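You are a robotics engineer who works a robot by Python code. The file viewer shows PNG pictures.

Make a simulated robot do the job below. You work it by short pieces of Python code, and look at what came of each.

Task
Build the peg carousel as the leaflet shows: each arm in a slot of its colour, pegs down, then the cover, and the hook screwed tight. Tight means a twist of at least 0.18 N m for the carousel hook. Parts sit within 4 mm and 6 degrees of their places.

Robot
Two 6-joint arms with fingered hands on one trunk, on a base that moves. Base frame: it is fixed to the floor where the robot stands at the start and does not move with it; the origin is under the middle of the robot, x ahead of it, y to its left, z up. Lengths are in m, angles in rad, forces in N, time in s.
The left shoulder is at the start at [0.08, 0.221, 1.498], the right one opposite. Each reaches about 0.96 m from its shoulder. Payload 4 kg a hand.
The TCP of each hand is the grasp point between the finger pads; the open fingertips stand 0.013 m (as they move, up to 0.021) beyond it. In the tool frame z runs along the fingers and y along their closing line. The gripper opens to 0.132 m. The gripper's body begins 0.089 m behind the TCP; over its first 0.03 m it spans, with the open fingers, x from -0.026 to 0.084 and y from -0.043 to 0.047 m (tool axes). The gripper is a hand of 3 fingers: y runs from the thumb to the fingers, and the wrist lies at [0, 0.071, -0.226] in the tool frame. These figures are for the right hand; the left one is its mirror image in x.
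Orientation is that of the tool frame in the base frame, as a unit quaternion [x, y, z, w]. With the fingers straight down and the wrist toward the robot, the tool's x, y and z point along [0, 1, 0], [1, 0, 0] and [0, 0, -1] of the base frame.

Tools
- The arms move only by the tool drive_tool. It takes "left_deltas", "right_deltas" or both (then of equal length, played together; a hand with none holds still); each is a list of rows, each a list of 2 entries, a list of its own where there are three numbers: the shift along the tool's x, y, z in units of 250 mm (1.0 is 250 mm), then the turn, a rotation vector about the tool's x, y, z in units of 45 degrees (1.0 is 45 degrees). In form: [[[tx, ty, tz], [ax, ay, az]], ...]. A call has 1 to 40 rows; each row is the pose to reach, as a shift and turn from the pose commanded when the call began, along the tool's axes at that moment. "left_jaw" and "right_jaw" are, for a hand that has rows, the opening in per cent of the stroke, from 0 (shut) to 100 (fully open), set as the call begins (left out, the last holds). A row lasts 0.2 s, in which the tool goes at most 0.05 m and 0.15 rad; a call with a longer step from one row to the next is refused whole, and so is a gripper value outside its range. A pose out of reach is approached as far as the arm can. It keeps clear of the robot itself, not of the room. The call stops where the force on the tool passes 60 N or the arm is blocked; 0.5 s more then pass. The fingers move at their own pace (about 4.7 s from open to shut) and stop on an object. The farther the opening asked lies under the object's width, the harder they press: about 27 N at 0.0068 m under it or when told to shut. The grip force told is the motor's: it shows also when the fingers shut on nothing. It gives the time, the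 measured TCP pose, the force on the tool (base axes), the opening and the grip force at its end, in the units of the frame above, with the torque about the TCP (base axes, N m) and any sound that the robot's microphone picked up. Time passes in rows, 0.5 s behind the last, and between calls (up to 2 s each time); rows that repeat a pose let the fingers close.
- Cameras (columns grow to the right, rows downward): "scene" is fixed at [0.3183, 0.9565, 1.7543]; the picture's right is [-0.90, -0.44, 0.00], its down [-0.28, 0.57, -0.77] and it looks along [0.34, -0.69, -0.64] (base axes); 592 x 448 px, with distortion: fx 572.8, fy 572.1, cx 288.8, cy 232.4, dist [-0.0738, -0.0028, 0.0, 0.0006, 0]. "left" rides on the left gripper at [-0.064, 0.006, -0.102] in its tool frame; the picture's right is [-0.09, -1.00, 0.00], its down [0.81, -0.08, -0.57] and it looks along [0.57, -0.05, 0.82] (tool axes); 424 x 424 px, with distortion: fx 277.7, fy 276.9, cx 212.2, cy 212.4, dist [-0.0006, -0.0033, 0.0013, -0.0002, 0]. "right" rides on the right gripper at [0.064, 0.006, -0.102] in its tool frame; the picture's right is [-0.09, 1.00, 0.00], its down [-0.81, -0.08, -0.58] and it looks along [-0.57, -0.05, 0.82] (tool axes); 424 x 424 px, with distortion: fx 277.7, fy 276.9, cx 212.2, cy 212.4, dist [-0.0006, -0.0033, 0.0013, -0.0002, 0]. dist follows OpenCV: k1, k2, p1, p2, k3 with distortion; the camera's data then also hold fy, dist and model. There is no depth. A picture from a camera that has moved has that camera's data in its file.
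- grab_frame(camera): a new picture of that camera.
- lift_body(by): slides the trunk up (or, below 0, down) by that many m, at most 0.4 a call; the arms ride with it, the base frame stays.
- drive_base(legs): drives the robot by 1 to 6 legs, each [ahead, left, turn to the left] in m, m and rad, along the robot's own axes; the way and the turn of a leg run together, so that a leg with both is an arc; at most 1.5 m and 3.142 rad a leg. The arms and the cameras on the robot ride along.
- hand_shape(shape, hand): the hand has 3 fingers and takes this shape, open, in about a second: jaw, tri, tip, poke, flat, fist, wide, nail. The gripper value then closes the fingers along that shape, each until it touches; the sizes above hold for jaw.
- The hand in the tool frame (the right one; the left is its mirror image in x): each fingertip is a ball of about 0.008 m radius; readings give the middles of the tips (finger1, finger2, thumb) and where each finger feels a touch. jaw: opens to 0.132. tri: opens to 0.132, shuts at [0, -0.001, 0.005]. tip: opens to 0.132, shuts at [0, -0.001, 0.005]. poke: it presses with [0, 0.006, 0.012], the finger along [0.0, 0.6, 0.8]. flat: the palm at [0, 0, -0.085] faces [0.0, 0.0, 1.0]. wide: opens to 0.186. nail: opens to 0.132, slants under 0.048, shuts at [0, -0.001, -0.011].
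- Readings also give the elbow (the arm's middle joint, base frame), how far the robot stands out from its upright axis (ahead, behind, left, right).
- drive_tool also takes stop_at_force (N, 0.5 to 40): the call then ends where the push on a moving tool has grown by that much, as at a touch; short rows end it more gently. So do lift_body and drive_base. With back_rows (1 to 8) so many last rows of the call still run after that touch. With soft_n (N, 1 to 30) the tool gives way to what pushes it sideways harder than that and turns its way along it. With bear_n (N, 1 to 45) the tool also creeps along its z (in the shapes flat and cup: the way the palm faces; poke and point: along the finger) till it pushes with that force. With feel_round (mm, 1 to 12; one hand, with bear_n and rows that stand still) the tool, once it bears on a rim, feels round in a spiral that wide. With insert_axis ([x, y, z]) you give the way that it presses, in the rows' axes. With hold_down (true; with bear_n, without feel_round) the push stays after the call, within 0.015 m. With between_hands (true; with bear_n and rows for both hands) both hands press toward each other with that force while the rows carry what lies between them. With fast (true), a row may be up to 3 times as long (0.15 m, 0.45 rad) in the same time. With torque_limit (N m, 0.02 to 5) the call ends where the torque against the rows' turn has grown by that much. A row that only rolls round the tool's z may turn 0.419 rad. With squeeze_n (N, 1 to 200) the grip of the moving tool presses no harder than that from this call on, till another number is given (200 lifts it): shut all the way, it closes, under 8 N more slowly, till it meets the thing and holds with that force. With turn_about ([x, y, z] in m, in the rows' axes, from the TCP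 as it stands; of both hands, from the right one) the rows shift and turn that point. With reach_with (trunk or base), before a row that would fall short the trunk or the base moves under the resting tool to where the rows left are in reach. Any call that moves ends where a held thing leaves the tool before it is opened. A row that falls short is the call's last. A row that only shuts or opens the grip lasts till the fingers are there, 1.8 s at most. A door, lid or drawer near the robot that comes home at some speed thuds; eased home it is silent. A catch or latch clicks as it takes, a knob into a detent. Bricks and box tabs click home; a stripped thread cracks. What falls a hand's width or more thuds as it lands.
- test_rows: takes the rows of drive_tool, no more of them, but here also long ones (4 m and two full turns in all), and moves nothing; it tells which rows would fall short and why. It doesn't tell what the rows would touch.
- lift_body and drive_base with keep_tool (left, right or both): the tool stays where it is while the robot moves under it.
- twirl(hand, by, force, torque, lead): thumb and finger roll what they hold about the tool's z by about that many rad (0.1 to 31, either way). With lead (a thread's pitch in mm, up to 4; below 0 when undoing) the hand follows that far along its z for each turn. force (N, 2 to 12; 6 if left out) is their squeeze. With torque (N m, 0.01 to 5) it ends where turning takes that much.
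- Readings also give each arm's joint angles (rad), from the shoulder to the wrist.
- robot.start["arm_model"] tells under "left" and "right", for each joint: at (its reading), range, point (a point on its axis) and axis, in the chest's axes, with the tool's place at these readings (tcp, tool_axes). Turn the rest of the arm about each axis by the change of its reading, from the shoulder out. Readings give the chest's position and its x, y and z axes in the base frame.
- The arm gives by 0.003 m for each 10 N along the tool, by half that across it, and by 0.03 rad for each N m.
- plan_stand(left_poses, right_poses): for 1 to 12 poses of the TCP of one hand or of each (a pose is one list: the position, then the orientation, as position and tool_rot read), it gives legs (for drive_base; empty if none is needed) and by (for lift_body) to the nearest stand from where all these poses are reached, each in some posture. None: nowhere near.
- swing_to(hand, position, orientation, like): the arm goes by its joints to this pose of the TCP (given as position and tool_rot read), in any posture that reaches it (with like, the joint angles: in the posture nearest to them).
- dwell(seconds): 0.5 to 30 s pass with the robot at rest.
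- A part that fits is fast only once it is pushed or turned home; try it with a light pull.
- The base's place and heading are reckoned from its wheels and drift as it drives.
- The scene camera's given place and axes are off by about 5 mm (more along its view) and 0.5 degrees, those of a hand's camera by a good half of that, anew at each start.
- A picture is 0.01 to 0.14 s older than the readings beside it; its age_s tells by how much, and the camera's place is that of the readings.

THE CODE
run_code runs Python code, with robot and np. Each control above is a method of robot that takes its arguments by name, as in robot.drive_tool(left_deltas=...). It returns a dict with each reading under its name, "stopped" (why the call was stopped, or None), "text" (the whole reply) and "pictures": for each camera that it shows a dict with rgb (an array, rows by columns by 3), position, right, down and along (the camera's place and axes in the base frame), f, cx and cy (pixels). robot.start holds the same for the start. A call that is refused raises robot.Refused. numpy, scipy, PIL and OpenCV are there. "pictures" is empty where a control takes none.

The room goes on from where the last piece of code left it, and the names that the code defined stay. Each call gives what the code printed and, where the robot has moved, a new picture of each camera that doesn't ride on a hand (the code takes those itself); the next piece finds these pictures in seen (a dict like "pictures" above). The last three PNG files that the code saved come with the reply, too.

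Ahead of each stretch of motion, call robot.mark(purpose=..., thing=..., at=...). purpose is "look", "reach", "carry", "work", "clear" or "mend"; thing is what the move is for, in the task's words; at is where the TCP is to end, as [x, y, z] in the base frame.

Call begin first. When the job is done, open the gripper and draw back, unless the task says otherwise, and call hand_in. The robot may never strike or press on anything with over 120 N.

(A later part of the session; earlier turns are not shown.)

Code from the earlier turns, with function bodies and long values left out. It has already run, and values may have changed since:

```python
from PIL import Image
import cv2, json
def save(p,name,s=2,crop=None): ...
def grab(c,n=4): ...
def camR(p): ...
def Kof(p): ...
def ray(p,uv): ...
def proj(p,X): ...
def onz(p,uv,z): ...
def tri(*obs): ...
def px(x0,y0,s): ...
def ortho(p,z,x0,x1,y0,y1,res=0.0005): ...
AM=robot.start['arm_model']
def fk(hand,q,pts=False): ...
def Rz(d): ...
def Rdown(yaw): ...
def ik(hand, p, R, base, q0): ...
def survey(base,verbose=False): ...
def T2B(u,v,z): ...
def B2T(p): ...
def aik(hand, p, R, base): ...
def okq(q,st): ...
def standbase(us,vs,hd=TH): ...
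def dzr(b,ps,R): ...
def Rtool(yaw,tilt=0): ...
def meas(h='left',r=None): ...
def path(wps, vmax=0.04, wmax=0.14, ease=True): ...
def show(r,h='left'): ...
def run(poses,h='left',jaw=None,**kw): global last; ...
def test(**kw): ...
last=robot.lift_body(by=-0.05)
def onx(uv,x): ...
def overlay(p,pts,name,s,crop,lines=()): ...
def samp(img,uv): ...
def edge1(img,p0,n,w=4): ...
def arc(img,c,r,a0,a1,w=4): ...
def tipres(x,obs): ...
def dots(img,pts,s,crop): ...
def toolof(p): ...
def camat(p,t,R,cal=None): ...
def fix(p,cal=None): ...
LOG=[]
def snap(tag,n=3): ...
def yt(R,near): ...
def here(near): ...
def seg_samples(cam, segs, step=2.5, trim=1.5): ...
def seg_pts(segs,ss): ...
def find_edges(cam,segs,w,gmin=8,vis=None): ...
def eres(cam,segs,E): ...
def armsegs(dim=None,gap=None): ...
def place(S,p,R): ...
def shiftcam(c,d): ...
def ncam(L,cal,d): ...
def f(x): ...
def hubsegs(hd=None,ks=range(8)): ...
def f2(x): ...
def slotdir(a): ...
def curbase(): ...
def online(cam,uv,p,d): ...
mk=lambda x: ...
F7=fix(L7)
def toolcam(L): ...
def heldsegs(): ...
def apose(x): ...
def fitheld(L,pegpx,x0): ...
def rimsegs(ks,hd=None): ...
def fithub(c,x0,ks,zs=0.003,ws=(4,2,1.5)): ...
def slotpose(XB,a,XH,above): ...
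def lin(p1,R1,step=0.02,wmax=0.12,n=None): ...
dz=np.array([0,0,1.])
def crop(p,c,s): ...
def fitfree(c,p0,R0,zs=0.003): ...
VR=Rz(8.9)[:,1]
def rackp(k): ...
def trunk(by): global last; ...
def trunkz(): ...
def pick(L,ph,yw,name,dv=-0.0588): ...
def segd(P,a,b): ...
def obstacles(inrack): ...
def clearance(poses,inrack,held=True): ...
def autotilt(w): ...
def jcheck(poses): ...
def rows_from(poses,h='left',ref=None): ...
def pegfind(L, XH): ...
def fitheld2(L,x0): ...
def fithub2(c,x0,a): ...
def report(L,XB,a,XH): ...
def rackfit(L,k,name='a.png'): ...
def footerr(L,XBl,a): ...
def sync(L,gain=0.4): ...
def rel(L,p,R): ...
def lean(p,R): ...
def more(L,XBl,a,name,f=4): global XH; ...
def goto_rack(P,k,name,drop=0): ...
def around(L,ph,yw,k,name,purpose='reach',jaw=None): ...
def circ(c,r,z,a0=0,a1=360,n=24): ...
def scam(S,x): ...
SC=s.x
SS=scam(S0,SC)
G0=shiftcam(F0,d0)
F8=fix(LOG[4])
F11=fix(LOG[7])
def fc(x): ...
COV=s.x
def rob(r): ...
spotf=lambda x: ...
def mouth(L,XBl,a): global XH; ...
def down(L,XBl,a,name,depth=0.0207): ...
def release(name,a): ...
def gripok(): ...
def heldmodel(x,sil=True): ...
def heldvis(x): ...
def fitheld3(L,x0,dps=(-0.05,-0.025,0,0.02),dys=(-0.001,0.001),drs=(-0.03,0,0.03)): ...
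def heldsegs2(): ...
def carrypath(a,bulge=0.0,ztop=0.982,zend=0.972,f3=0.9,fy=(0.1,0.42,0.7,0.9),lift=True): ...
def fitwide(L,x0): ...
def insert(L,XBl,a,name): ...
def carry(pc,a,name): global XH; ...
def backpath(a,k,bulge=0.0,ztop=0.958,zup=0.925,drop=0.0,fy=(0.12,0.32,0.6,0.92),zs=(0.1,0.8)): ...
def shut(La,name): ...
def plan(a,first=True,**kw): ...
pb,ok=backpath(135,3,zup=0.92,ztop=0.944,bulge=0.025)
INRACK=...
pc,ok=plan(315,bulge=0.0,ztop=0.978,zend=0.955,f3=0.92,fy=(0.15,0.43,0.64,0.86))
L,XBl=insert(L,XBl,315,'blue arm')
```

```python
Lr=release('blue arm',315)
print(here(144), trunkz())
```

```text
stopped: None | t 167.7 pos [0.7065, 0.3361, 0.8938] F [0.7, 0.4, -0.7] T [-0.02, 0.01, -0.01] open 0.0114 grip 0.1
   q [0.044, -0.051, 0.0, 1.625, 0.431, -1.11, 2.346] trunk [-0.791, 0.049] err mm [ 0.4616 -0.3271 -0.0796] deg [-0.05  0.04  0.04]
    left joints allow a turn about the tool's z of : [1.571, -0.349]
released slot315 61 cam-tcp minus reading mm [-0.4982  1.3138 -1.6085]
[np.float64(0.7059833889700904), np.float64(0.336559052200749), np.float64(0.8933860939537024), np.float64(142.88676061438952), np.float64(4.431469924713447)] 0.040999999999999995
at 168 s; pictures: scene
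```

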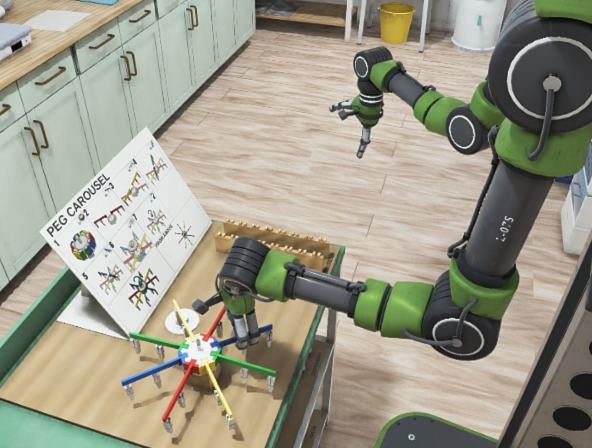

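```python
HK=np.array([0.817,0.186,0.85])
print(COV)
def views(X,rad):
    o=[]
    for i,l in enumerate(LOG):
        c=fix(l);d=(X-c['position'])@c['along']
        if d<0.03: continue
        q=proj(c,X)[0];m=rad*c['f']/d
        if m*0.5<q[0]<424-m*0.5 and m*0.5<q[1]<424-m*0.5: o.append((i,l['tag'],q.round(),round(float(np.linalg.norm(X-c['position'])),3)))
    return o
cv=np.r_[COV[:2],0.82]
for v in views(cv,0.03): print('cover',v)
for v in views(HK,0.04): print('hook',v)
for nm in ['F7','F8','F11','G0']:
    c=globals()[nm];print(nm,c['position'],proj(c,cv),proj(c,HK))
def tile(cams,X,rad,S=500):
    o=[]
    for c in cams:
        d=(X-c['position'])@c['along'];q=proj(c,X)[0];m=int(rad*c['f']/d)
        b=(int(q[0]-m),int(q[1]-m),int(q[0]-m)+2*m,int(q[1]-m)+2*m)
        o.append(cv2.resize(crop(c,b,S/(2*m)+0.01),(S,S)))
    return np.hstack(o)
Image.fromarray(np.vstack([tile([F7,F8,F11,G0],cv,0.06,400),tile([F7,F8,F11,G0],HK,0.06,400)])).save('a.png')
Image.fromarray(np.hstack([tile([SS],cv,0.06,600),tile([SS],HK,0.06,600)])).save('b.png')
```

```text
[0.8798 0.3027 0.8095 0.0036 0.0174 0.0367 0.0156]
cover (3, 'over slot0', array([345., 174.]), 0.267)
cover (4, 'hover slot0', array([362., 186.]), 0.241)
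cover (5, 'mouth slot0', array([367., 186.]), 0.233)
cover (6, 'down slot0', array([376., 200.]), 0.221)
cover (7, 'released slot0', array([375., 199.]), 0.22)
cover (30, 'hover slot45', array([203., 192.]), 0.241)
cover (31, 'mouth slot45', array([199., 198.]), 0.239)
cover (32, 'down slot45', array([194., 217.]), 0.219)
cover (33, 'released slot45', array([194., 217.]), 0.219)
cover (44, 'hover slot90', array([ 63., 125.]), 0.247)
cover (45, 'mouth slot90', array([ 53., 125.]), 0.244)
cover (46, 'down slot90', array([ 30., 135.]), 0.225)
cover (47, 'released slot90', array([ 31., 135.]), 0.225)
hook (3, 'over slot0', array([232., 267.]), 0.286)
hook (4, 'hover slot0', array([235., 288.]), 0.264)
hook (5, 'mouth slot0', array([235., 291.]), 0.257)
hook (6, 'down slot0', array([235., 309.]), 0.247)
hook (7, 'released slot0', array([234., 308.]), 0.247)
hook (12, 'around red arm', array([267., 140.]), 0.182)
hook (13, 'grip red arm', array([241., 178.]), 0.182)
hook (30, 'hover slot45', array([ 40., 212.]), 0.27)
hook (31, 'mouth slot45', array([ 33., 223.]), 0.268)
hook (43, 'grip green arm', array([185., 153.]), 0.18)
F7 [0.7717 0.386  1.0495] [[344.7301 173.5575]] [[232.0312 267.1842]]
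F8 [0.7684 0.3839 1.0176] [[362.197  186.2985]] [[235.3098 288.2184]]
F11 [0.7684 0.3813 0.9927] [[375.0006 199.1602]] [[233.9519 307.7923]]
G0 [0.6743 0.1578 1.0766] [[155.3337 152.1396]] [[189.6632  54.0379]]
at 168 s; pictures: a.png, b.png
```

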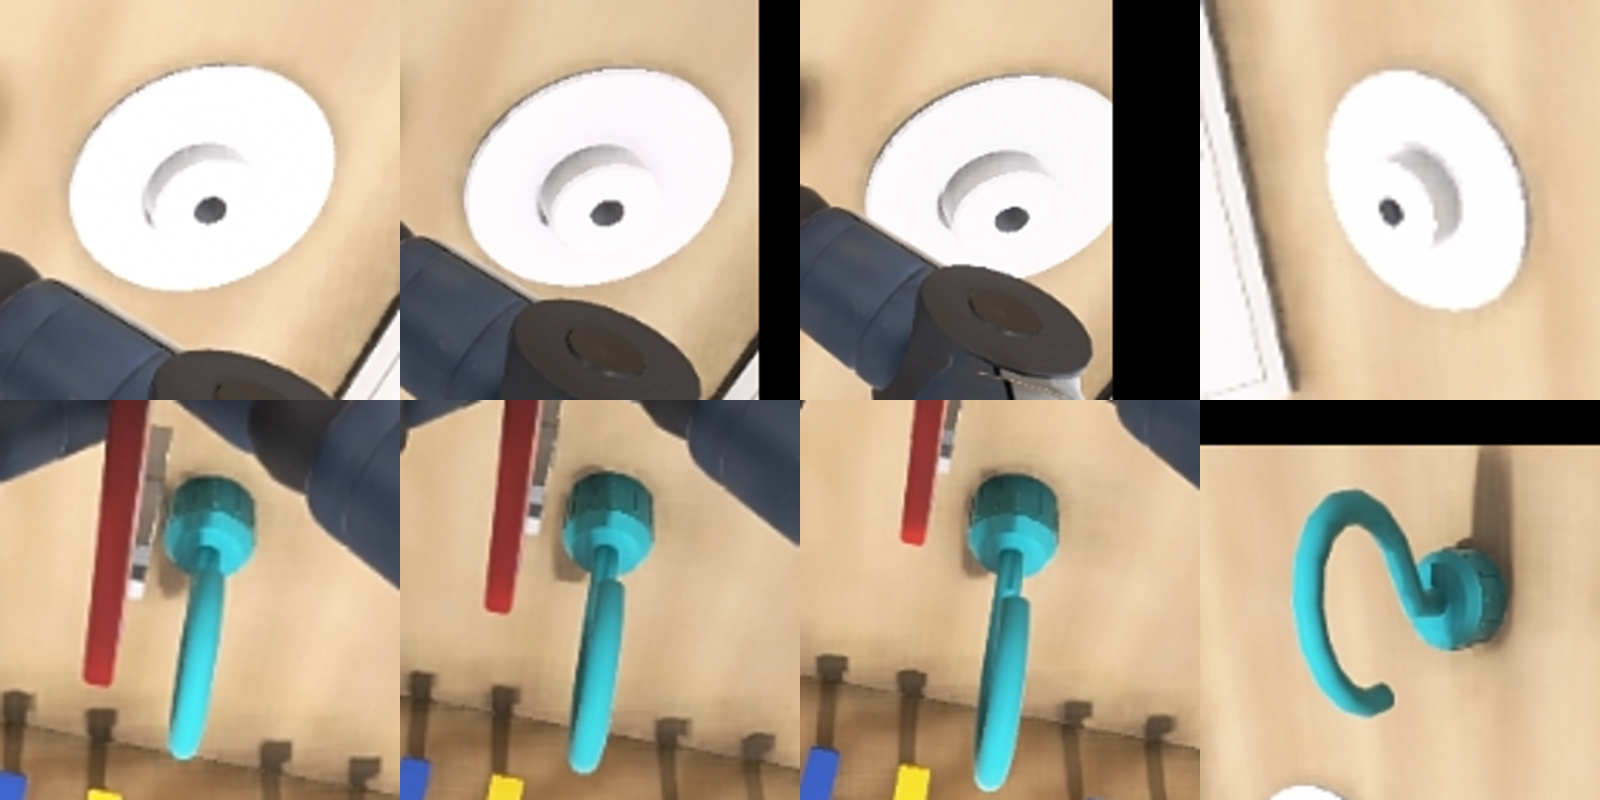

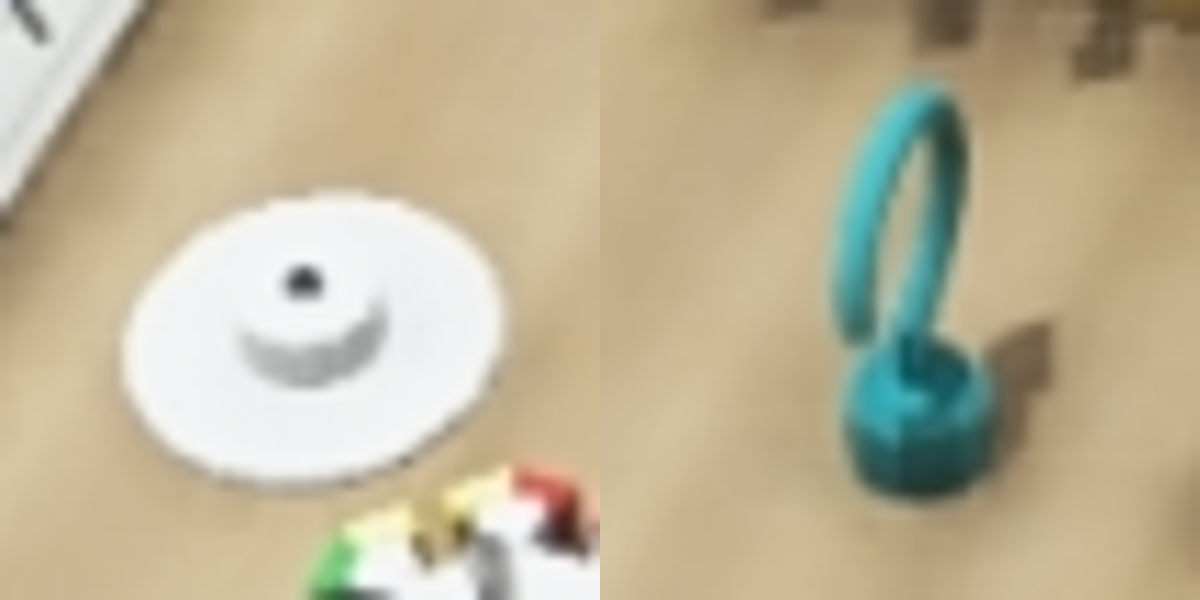

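```python
Image.fromarray(np.vstack([tile([fix(LOG[i]) for i in (33,44,46,47)],cv+dz*0.02,0.07,450),tile([fix(LOG[i]) for i in (12,13,30,43)],HK,0.06,450)])).save('a.png')
Sx=scam(LOG[61]['S'],SC)
Image.fromarray(np.hstack([tile([scam(LOG[i]['S'],SC) for i in (36,57,61)],cv+dz*0.02,0.07,600)])).save('b.png')
save(LOG[61],'c.png',2.5)
```

```text
at 168 s; pictures: a.png, b.png, c.png
```

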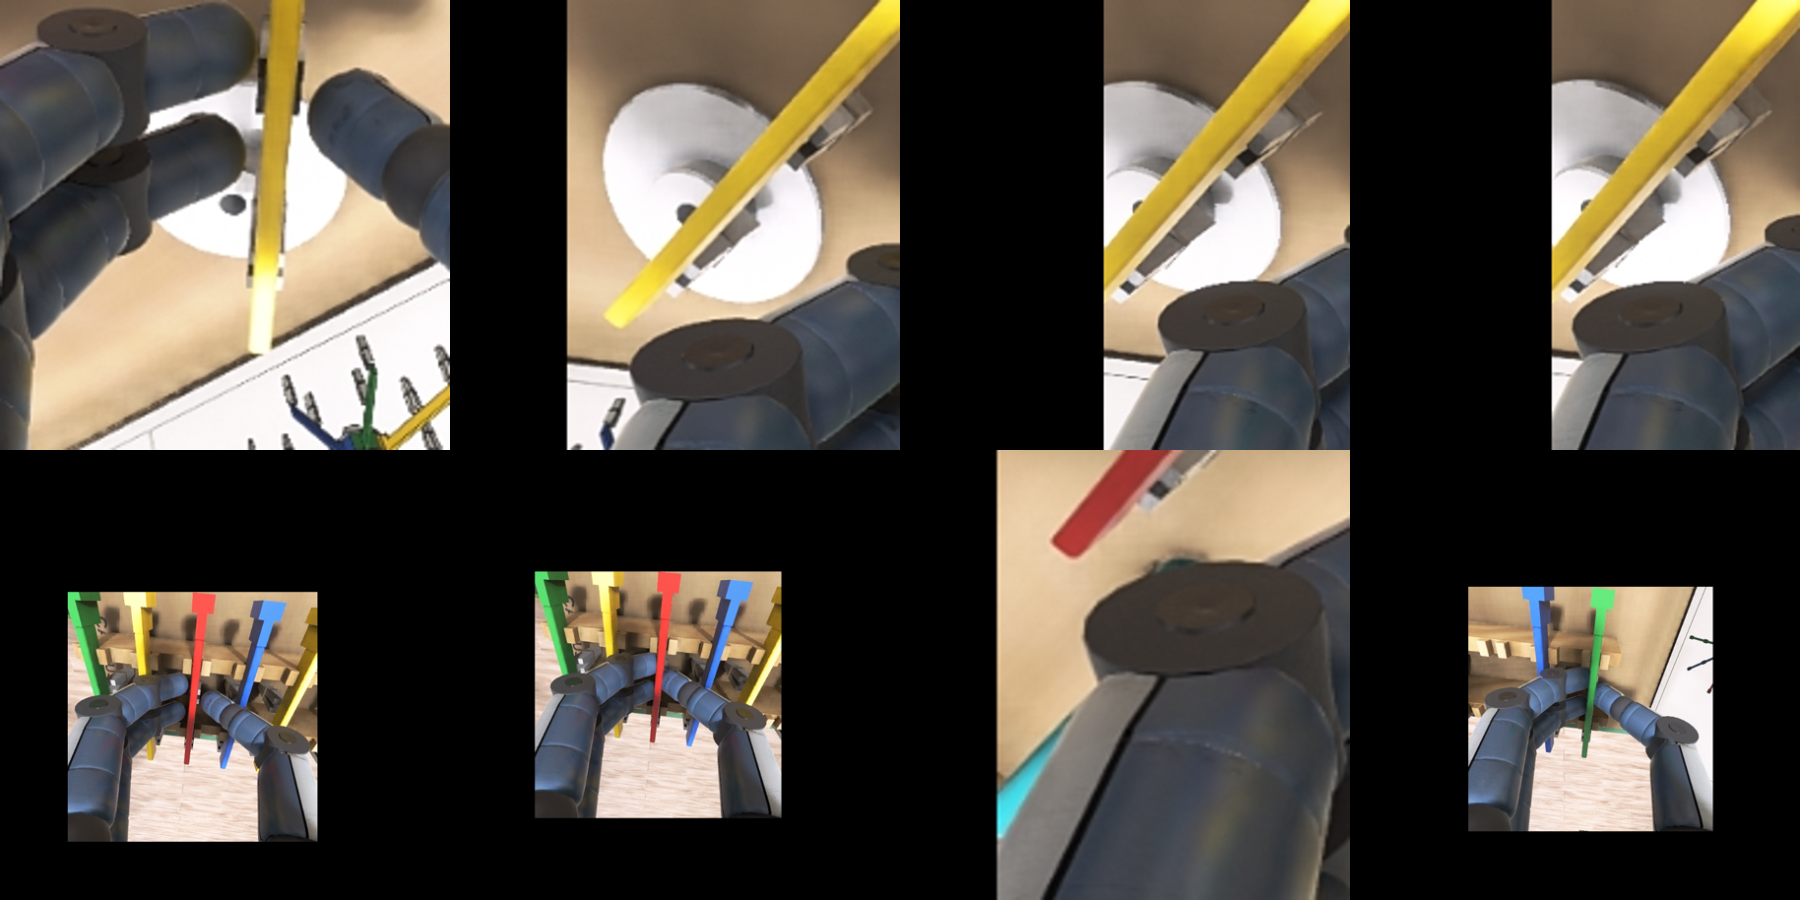

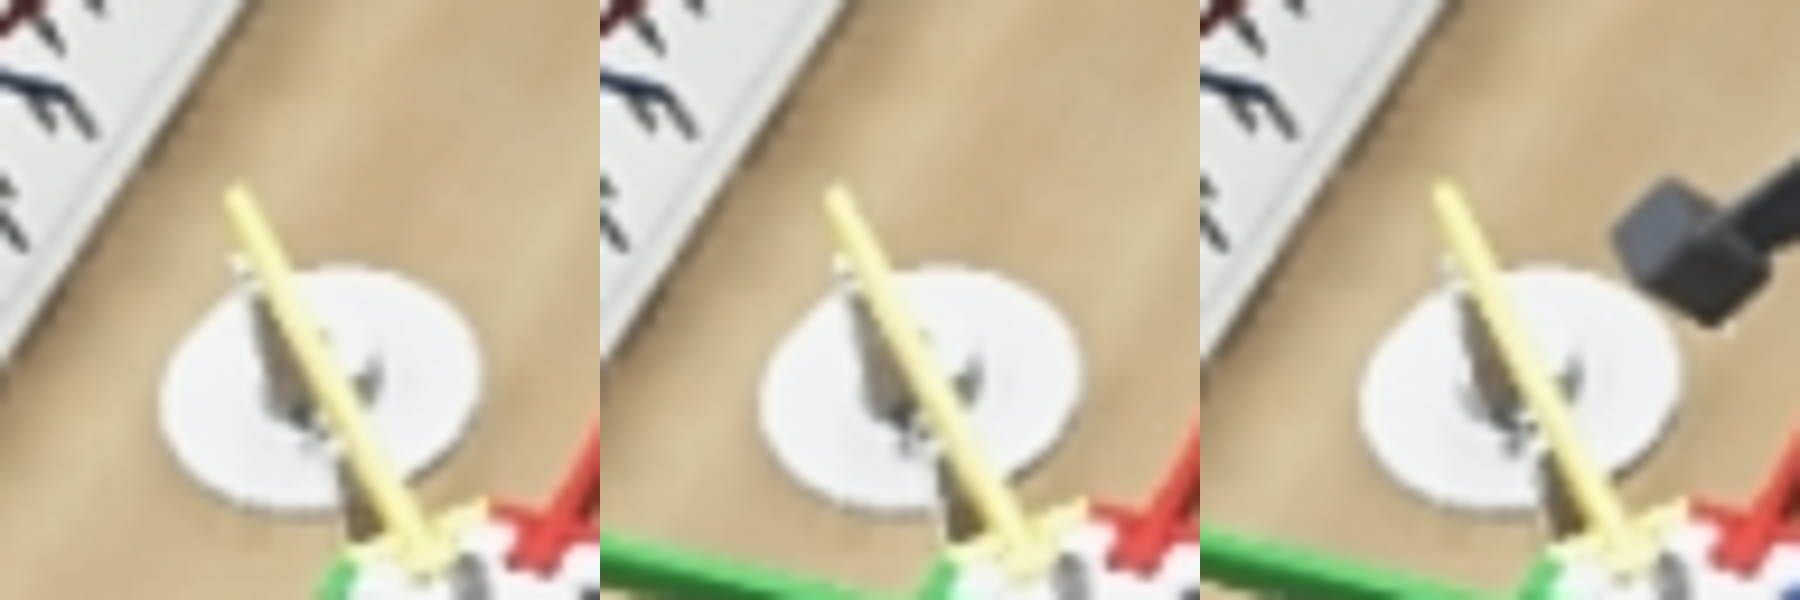

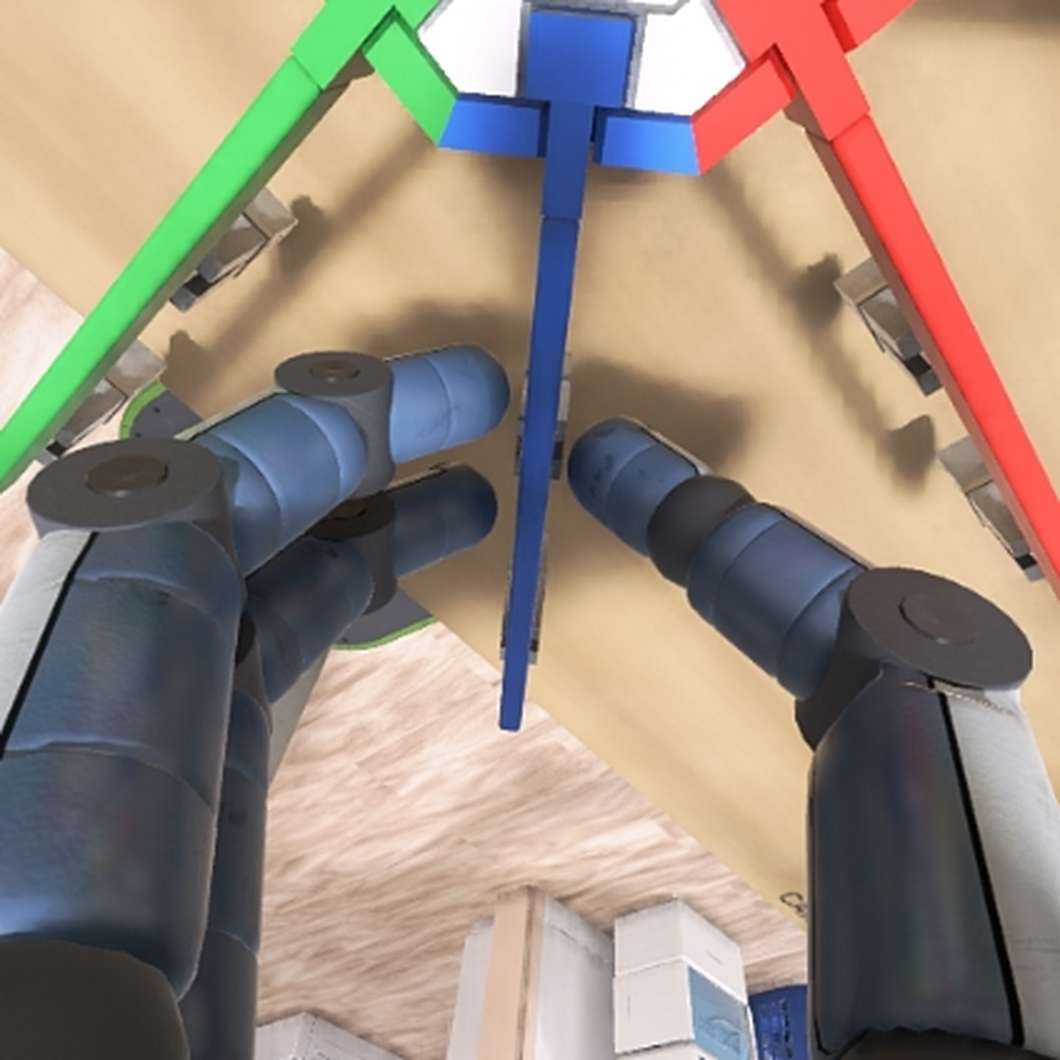

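```python
b=curbase()[:3];print(curbase())
for y in (0,15,30,40,54,70):
    print(y,[dzr(b,[np.array([0.8798,0.3027,z])],Rtool(y)) for z in (0.826,0.87,0.92,0.95)],'slid',dzr(b,[np.array([0.8798,0.3027,0.83])-0.04*VR],Rtool(y)))
print('hub')
for y in (160,140,120,99,80,60,40,20,7,-20,-60,-100,-160):
    print(y,[dzr(b,[np.array([0.757,0.406,z])],Rtool(y)) for z in (0.914,0.93,0.955)])
for dx in (0,-0.02,-0.04,-0.06,-0.08,-0.1,-0.12):
    o=[]
    for d_ in np.arange(-0.1,0.091,0.005):
        if all(okq(*aik('left',np.array([0.757,0.406,z]),Rtool(y),[b[0]+dx,b[1],b[2],d_])) for y in range(-160,161,10) for z in (0.928,0.942)): o.append(round(d_,3))
    print(dx,(min(o),max(o)) if o else None)
print('hook')
for y in (160,140,120,99,80,60,40,20,7,-20,-60,-81,-160):
    print(y,[dzr(b,[np.array([0.817,0.188,z])],Rtool(y)) for z in (0.824,0.87,0.92,0.95)])
print([k for k in last])
for i in (55,56,57,61): print(LOG[i]['r']['left_opening'],[v for k,v in LOG[i]['r'].items() if 'left' in k and 'fingertip' in k])
print(AM['left'])
```

```text
[0.22039999999999998, 0.1302, 0.17, 0.03930000000000011]
0 [None, None, None, None] slid None
15 [None, None, None, None] slid None
30 [(-0.135, -0.135), (-0.09, -0.09), (-0.04, -0.04), (-0.01, -0.01)] slid (-0.15, -0.145)
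40 [(-0.14, -0.12), (-0.095, -0.075), (-0.045, -0.025), (-0.015, 0.005)] slid (-0.155, -0.13)
54 [(-0.165, -0.095), (-0.12, -0.05), (-0.07, 0.0), (-0.04, 0.03)] slid (-0.18, -0.105)
70 [(-0.215, -0.07), (-0.17, -0.025), (-0.12, 0.025), (-0.09, 0.055)] slid (-0.24, -0.075)
hub
160 [(-0.3, 0.09), (-0.3, 0.09), (-0.28, 0.09)]
140 [(-0.285, 0.09), (-0.27, 0.09), (-0.245, 0.09)]
120 [(-0.225, 0.09), (-0.205, 0.09), (-0.18, 0.09)]
99 [(-0.125, 0.09), (-0.11, 0.09), (-0.085, 0.09)]
80 [(-0.035, 0.09), (-0.02, 0.09), (0.005, 0.09)]
60 [(0.035, 0.09), (0.05, 0.09), (0.075, 0.09)]
40 [(0.07, 0.09), (0.085, 0.09), None]
20 [(0.085, 0.09), None, None]
7 [(0.085, 0.09), None, None]
-20 [(0.075, 0.09), (0.09, 0.09), None]
-60 [(-0.01, 0.09), (0.005, 0.09), (0.03, 0.09)]
-100 [(-0.195, 0.09), (-0.18, 0.09), (-0.155, 0.09)]
-160 [(-0.215, 0.09), (-0.2, 0.09), (-0.175, 0.09)]
0 None
-0.02 None
-0.04 (np.float64(0.08), np.float64(0.085))
-0.06 None
-0.08 None
-0.1 None
-0.12 None
hook
160 [None, None, None, None]
140 [(-0.3, 0.08), (-0.3, 0.09), (-0.3, 0.09), (-0.3, 0.09)]
120 [(-0.3, 0.065), (-0.3, 0.09), (-0.3, 0.09), (-0.3, 0.09)]
99 [(-0.3, 0.045), (-0.3, 0.09), (-0.29, 0.09), (-0.26, 0.09)]
80 [(-0.295, 0.02), (-0.25, 0.065), (-0.2, 0.09), (-0.17, 0.09)]
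60 [(-0.195, -0.01), (-0.15, 0.035), (-0.1, 0.085), (-0.07, 0.09)]
40 [(-0.12, -0.04), (-0.075, 0.01), (-0.025, 0.06), (0.005, 0.09)]
20 [(-0.09, -0.065), (-0.045, -0.015), (0.005, 0.035), (0.035, 0.065)]
7 [(-0.085, -0.075), (-0.035, -0.03), (0.015, 0.02), (0.045, 0.05)]
-20 [None, (-0.035, -0.035), (0.015, 0.015), (0.045, 0.045)]
-60 [(-0.095, -0.055), (-0.05, -0.01), (0.0, 0.04), (0.03, 0.07)]
-81 [(-0.14, -0.03), (-0.095, 0.015), (-0.045, 0.065), (-0.015, 0.09)]
-160 [(-0.3, 0.07), (-0.3, 0.09), (-0.3, 0.09), (-0.3, 0.09)]
['stopped', 'text', 'clock', 'left_position', 'left_tool_rot', 'left_force', 'left_torque', 'left_opening', 'left_grip_force', 'left_shape', 'left_fingertips', 'left_joint angles', 'left_elbow', 'right_position', 'right_tool_rot', 'right_force', 'right_torque', 'right_opening', 'right_grip_force', 'right_shape', 'right_fingertips', 'right_joint angles', 'right_elbow', "left joints allow a turn about the tool's z of", 'trunk travel left (down, up)', 'robot x, y, heading', 'stands out', 'chest position', 'chest axes', 'pictures']
0.0121 [[[-0.0117, 0.0131, 0.0051], [0.0113, 0.014, 0.0049], [0.0003, -0.0151, 0.004]]]
0.0121 [[[-0.0117, 0.0131, 0.0051], [0.0113, 0.014, 0.0049], [0.0003, -0.0151, 0.004]]]
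0.0007 [[[-0.0122, 0.0078, 0.0048], [0.0128, 0.0069, 0.0048], [-0.0002, -0.0104, 0.004]]]
0.0114 [[[-0.012, 0.0137, 0.0048], [0.0126, 0.0144, 0.0055], [-0.0001, -0.015, 0.0042]]]
{'at': [-0.00017, 0.63722, 0.0, 1.05139, -0.00017, -1.88391, -0.00017], 'range': [[-1.8675, 1.8675], [-1.15192, 2.16421], [0.0, 0.0], [0.03491, 2.56563], [-2.86234, 2.86234], [-2.00713, 2.00713], [-3.00197, 3.00197]], 'point': [[0.0737, 0.2204, 0.1041], [0.0741, 0.2204, 0.0005], [0.1414, 0.2204, -0.0897], [0.3288, 0.2205, -0.2773], [0.4421, 0.2205, -0.3017], [0.6729, 0.2204, -0.2735], [0.6596, 0.2205, -0.3422]], 'axis': [[-0.0039, -0.0003, 1.0], [-0.0001, -1.0, -0.0003], [0.0, 0.0, 0.0], [-0.0001, -1.0, -0.0003], [-0.9926, 0.0001, -0.1214], [-0.0001, -1.0, -0.0004], [0.1903, -0.0004, 0.9817]], 'slides': [False, False, False, False, False, False, False], 'tcp': [0.7206, 0.2205, -0.5051], 'tool_axes': [[0.0003, 1.0, 0.0003], [0.8744, -0.0004, 0.4853], [0.4853, 0.0001, -0.8744]]}
at 168 s; pictures: none, as the robot has not moved
```

```python
R45=Rz(9.1-90+45);HC=np.array([0.757,0.406,0])
def rl(r,l,z): return HC+R45@np.array([r,l,z])
def ring(c,r,z,n=40): a=np.linspace(0,2*np.pi,n+1);return np.stack([c[0]+r*np.cos(a),c[1]+r*np.sin(a),np.full(n+1,z)],1)
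ls=[ring(COV,0.0367,0.8131),ring(COV,0.0156,0.8269)]
def ov(c,X,rad,name,S,lines=(),pts=()):
    d=(X-c['position'])@c['along'];q=proj(c,X)[0];m=int(rad*c['f']/d);bx=(int(q[0]-m),int(q[1]-m),int(q[0]-m)+2*m,int(q[1]-m)+2*m)
    s=round(S/(2*m));overlay(c,pts,name,s,bx,lines);print(name,bx,s)
c44=fix(LOG[44]);c47=fix(LOG[47]);c33=fix(LOG[33])
ov(c44,cv+dz*0.02,0.055,'a.png',1100,ls)
ov(c47,cv+dz*0.02,0.055,'b.png',1100,ls)
Sav=dict(LOG[57]['S']);Sav['rgb']=np.mean([LOG[i]['S']['rgb'] for i in (55,56,57)],0).astype(np.uint8);Sav=scam(Sav,SC)
ov(Sav,cv+dz*0.02,0.07,'c.png',1100,ls)
```

```text
a.png (-31, 54, 127, 212) 7
b.png (-79, 55, 103, 237) 6
c.png (148, 280, 212, 344) 17
at 168 s; pictures: a.png, b.png, c.png
```

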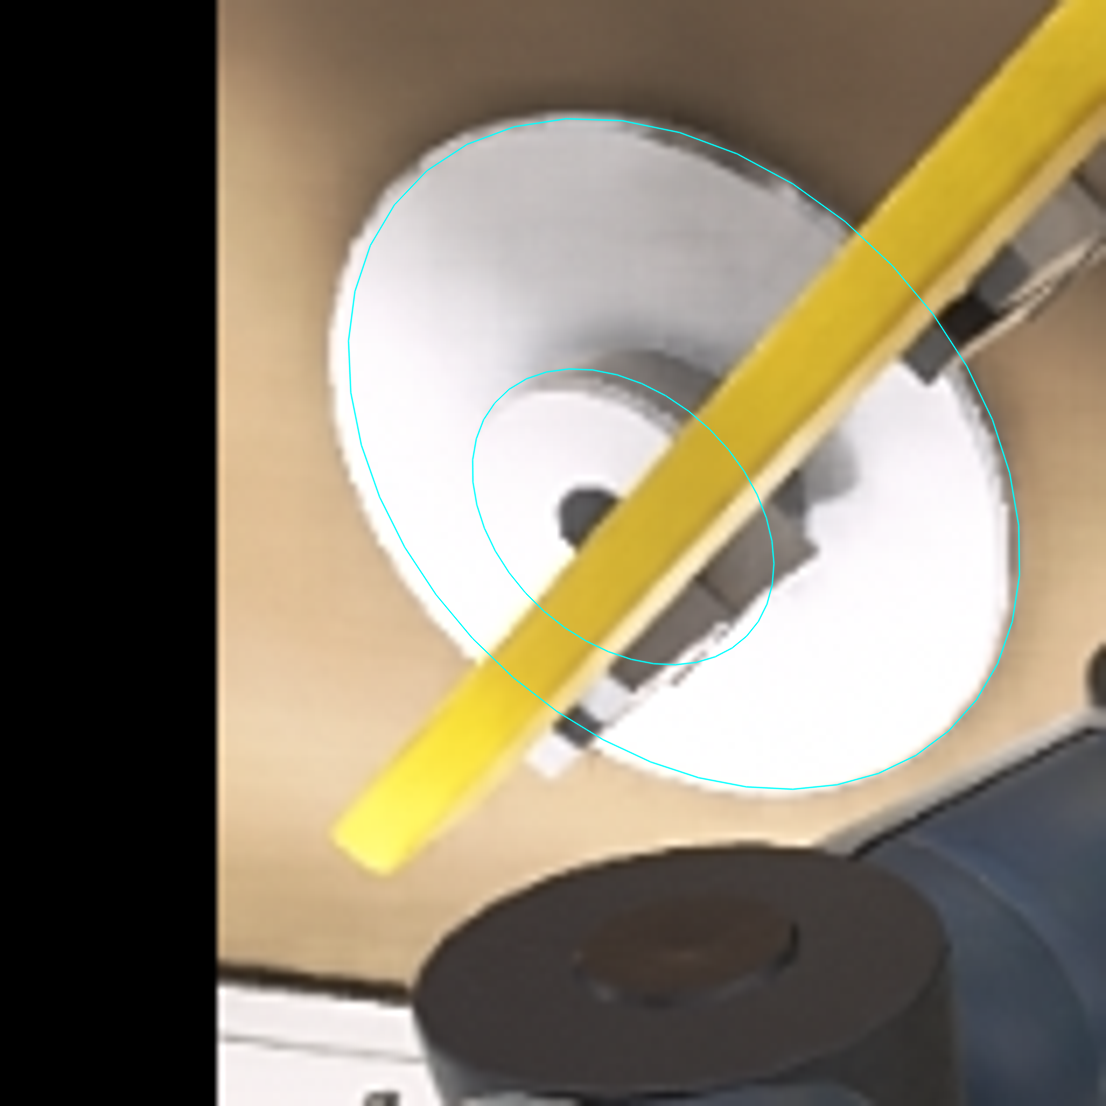

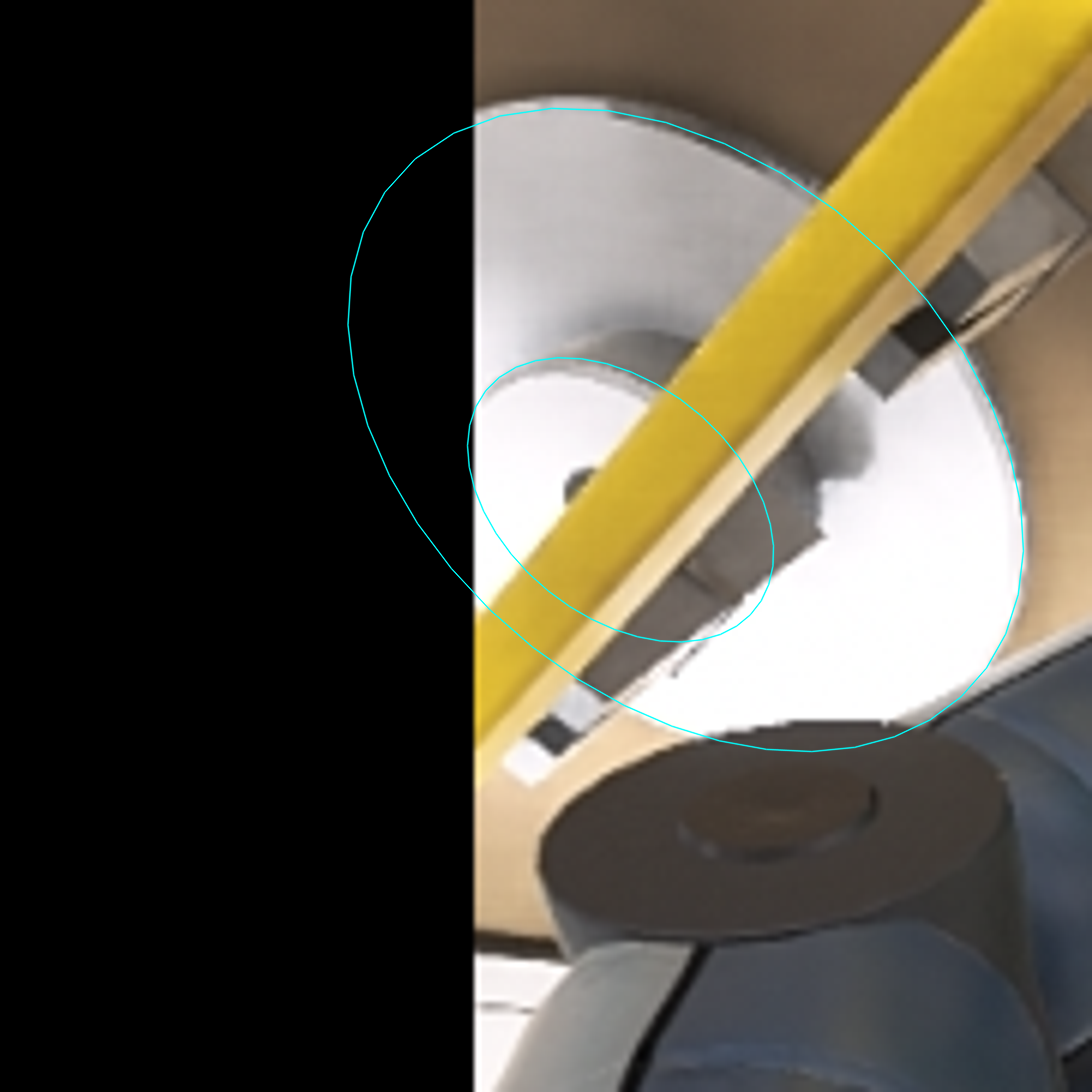

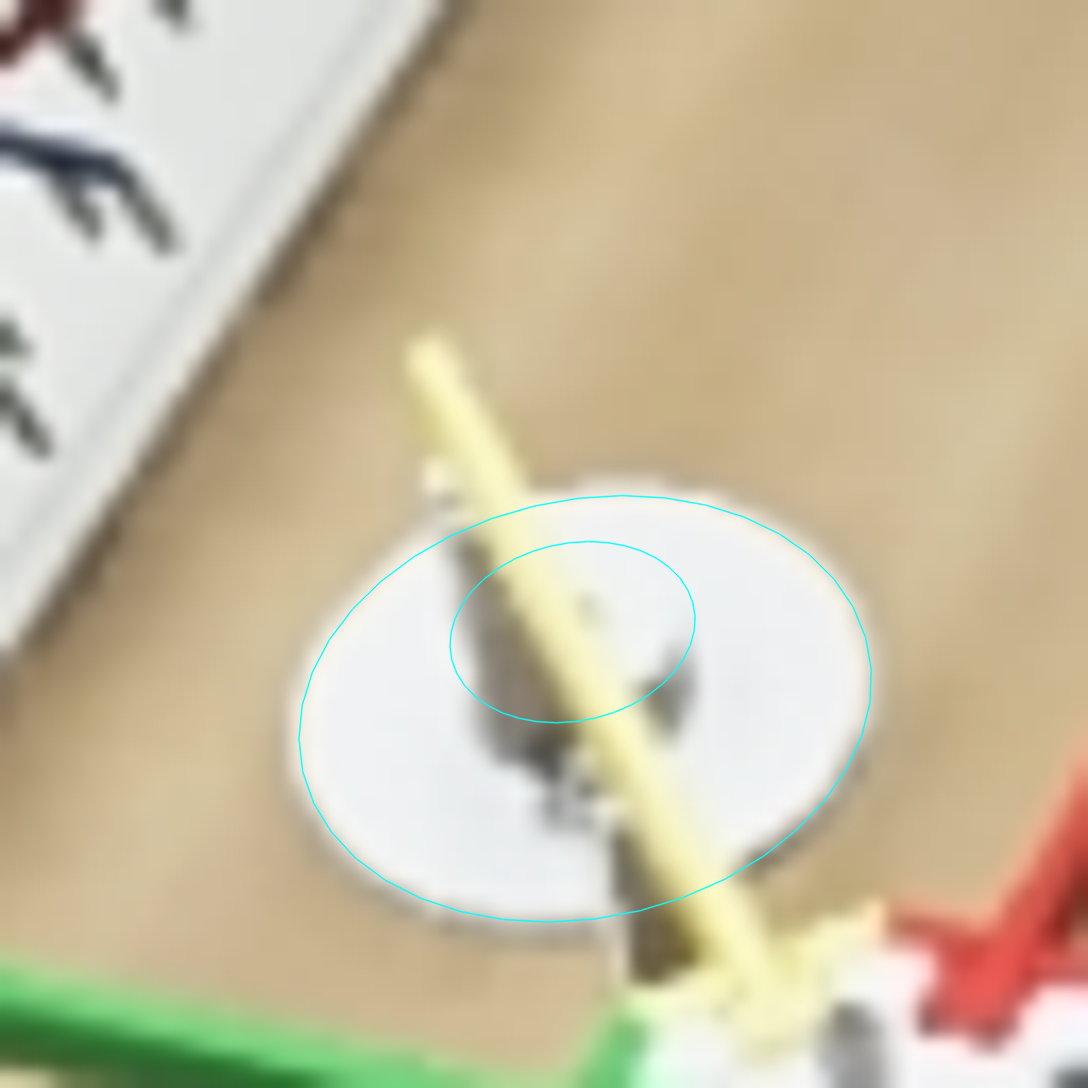

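```python
def onplane(c,uv,a,lat=0):
    Ra=Rz(9.1-90+a);o,d=ray(c,uv);n=Ra[:,1];t=((HC+n*lat-o)@n)/(d@n);return Ra.T@(o+d*t-HC)
overlay(Sav,[],'a.png',14,(215,345,295,410))
overlay(Sav,[],'b.png',14,(112,325,192,410))
A_=np.mean([LOG[i]['S']['rgb'] for i in (19,20,21,27,28,29)],0).astype(np.uint8);B_=np.mean([LOG[i]['S']['rgb'] for i in (48,49,50,55,56,57)],0).astype(np.uint8)
bx=(155,295,210,345)
Image.fromarray(np.hstack([crop(A_,bx,10),crop(B_,bx,10),crop(np.clip(128+2*(B_.astype(int)-A_),0,255).astype(np.uint8),bx,10)])).save('c.png')
P=px(-31,54,7);print('hole',onz(c44,P(592,520),0.8269),'peg corner',[R45.T@(onz(c44,P(805,505),z)-HC) for z in (0.82,0.825,0.83)],'tip',R45.T@(onz(c44,P(358,855),0.8915)-HC))
print(R45.T@(np.r_[COV[:2],0]-HC))
```

```text
hole [0.8804 0.2993 0.8269] peg corner [array([ 0.1472, -0.0014,  0.82  ]), array([ 0.1442, -0.0009,  0.825 ]), array([ 0.1411, -0.0004,  0.83  ])] tip [0.1552 0.0005 0.8915]
[ 0.16   -0.0117  0.    ]
at 168 s; pictures: a.png, b.png, c.png
```

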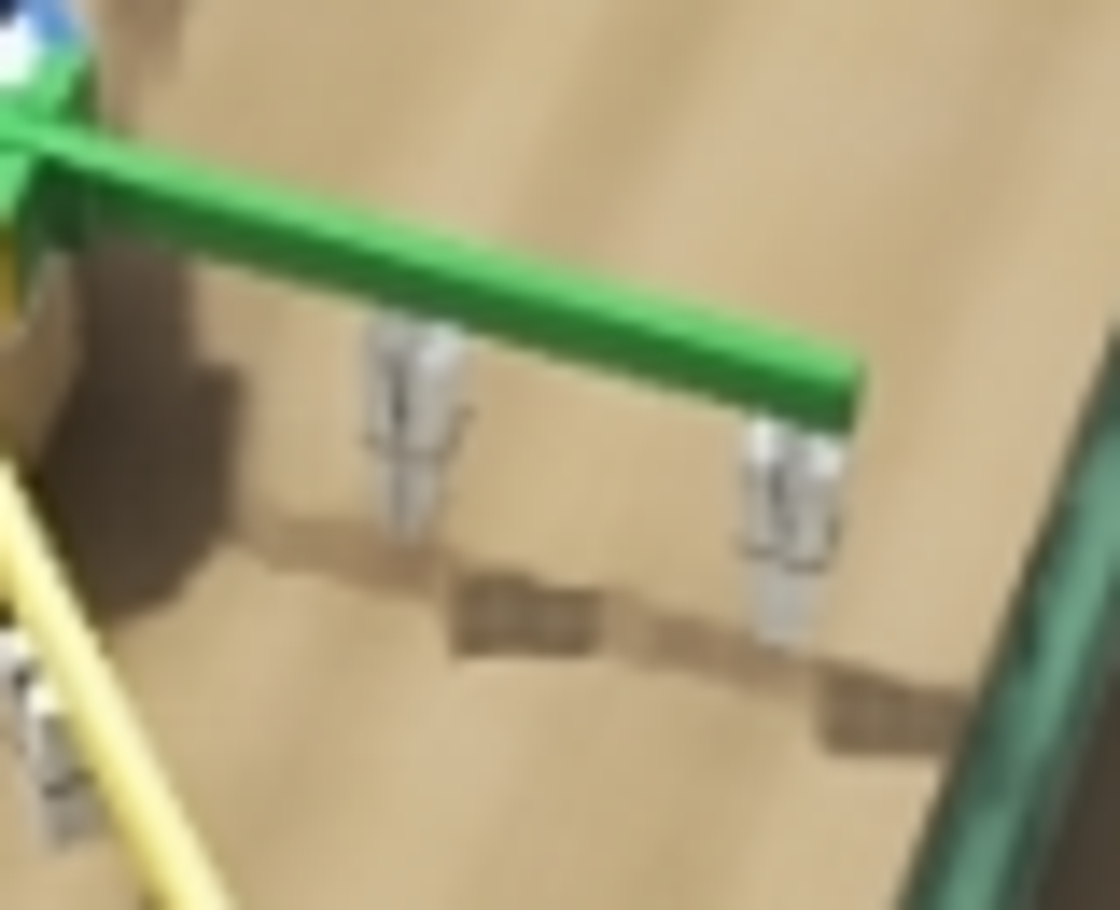

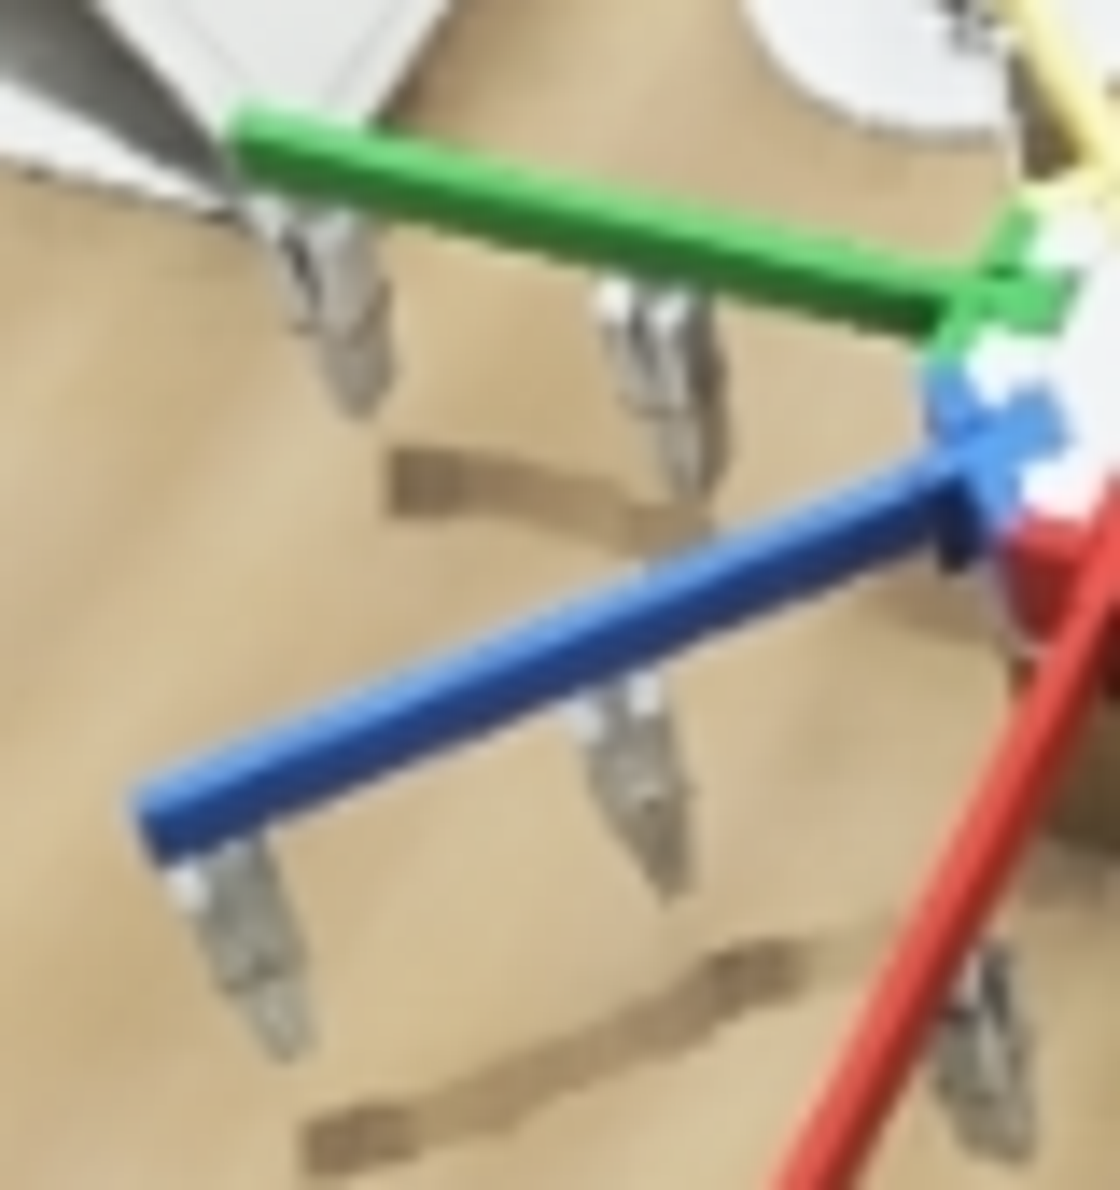

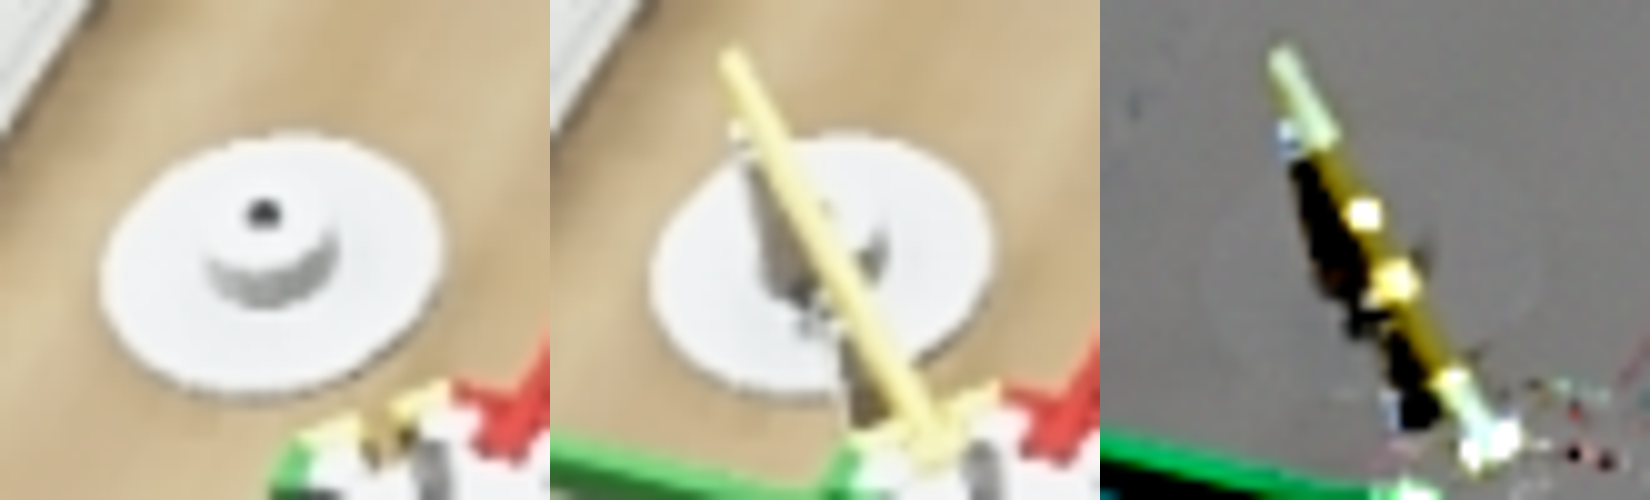

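```python
P=px(215,345,14)
for nm,uv,lat in [('tip top',(862,365),0),('outer bottom',(782,648),-0.005),('outer hinge',(790,562),-0.005),('outer top',(792,440),-0.004),('inner bottom',(402,545),-0.005)]: print(270,nm,onplane(Sav,P(*uv),270,lat))
P=px(112,325,14)
for nm,uv,lat in [('tip top',(236,118),0),('outer bottom',(355,418),0.005),('inner bottom',(685,500),0.005)]: print(90,nm,onplane(Sav,P(*uv),90,lat))
for nm,uv,lat in [('tip top',(130,805),0),('outer bottom',(295,1060),0.005),('inner bottom',(677,898),0.005)]: print(135,nm,onplane(Sav,P(*uv),135,lat))
# open hand as seen at start for finger shape
print(G0.get('r',{}).get('left_opening'))
ops=sorted(set(round(l['r']['left_opening'],3) for l in LOG));print(ops)
Rr=grab('right',2);save(Rr,'a.png',2)
tc=toolcam(LOG[61]);P=px(0,0,2.5)
def onx(c,uv,x): o,d=ray(c,uv);return o+d*(x-o[0])/d[0]
print('DIP',onx(tc,P(333,370),-0.022),'PIP',onx(tc,P(127,476),-0.023),'thumb',onx(tc,P(938,618),-0.011),onx(tc,P(700,520),-0.003))
```

```text
270 tip top [ 0.1531 -0.      0.8915]
270 outer bottom [ 0.1423 -0.005   0.831 ]
270 outer hinge [ 0.1439 -0.005   0.8512]
270 outer top [ 0.1444 -0.004   0.877 ]
270 inner bottom [ 0.087  -0.005   0.8316]
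90 tip top [0.1539 0.     0.8897]
90 outer bottom [0.1433 0.005  0.8332]
90 inner bottom [0.0897 0.005  0.8351]
135 tip top [ 0.1539 -0.      0.8899]
135 outer bottom [0.1438 0.005  0.8328]
135 inner bottom [0.0895 0.005  0.8349]
None
[0.0, 0.001, 0.002, 0.003, 0.004, 0.005, 0.009, 0.011, 0.012, 0.013, 0.014, 0.015]
DIP [-0.022   0.0283 -0.0154] PIP [-0.023   0.0399 -0.0456] thumb [-0.011 -0.044 -0.043] [-0.003  -0.0245 -0.0148]
at 168 s; pictures: a.png
```

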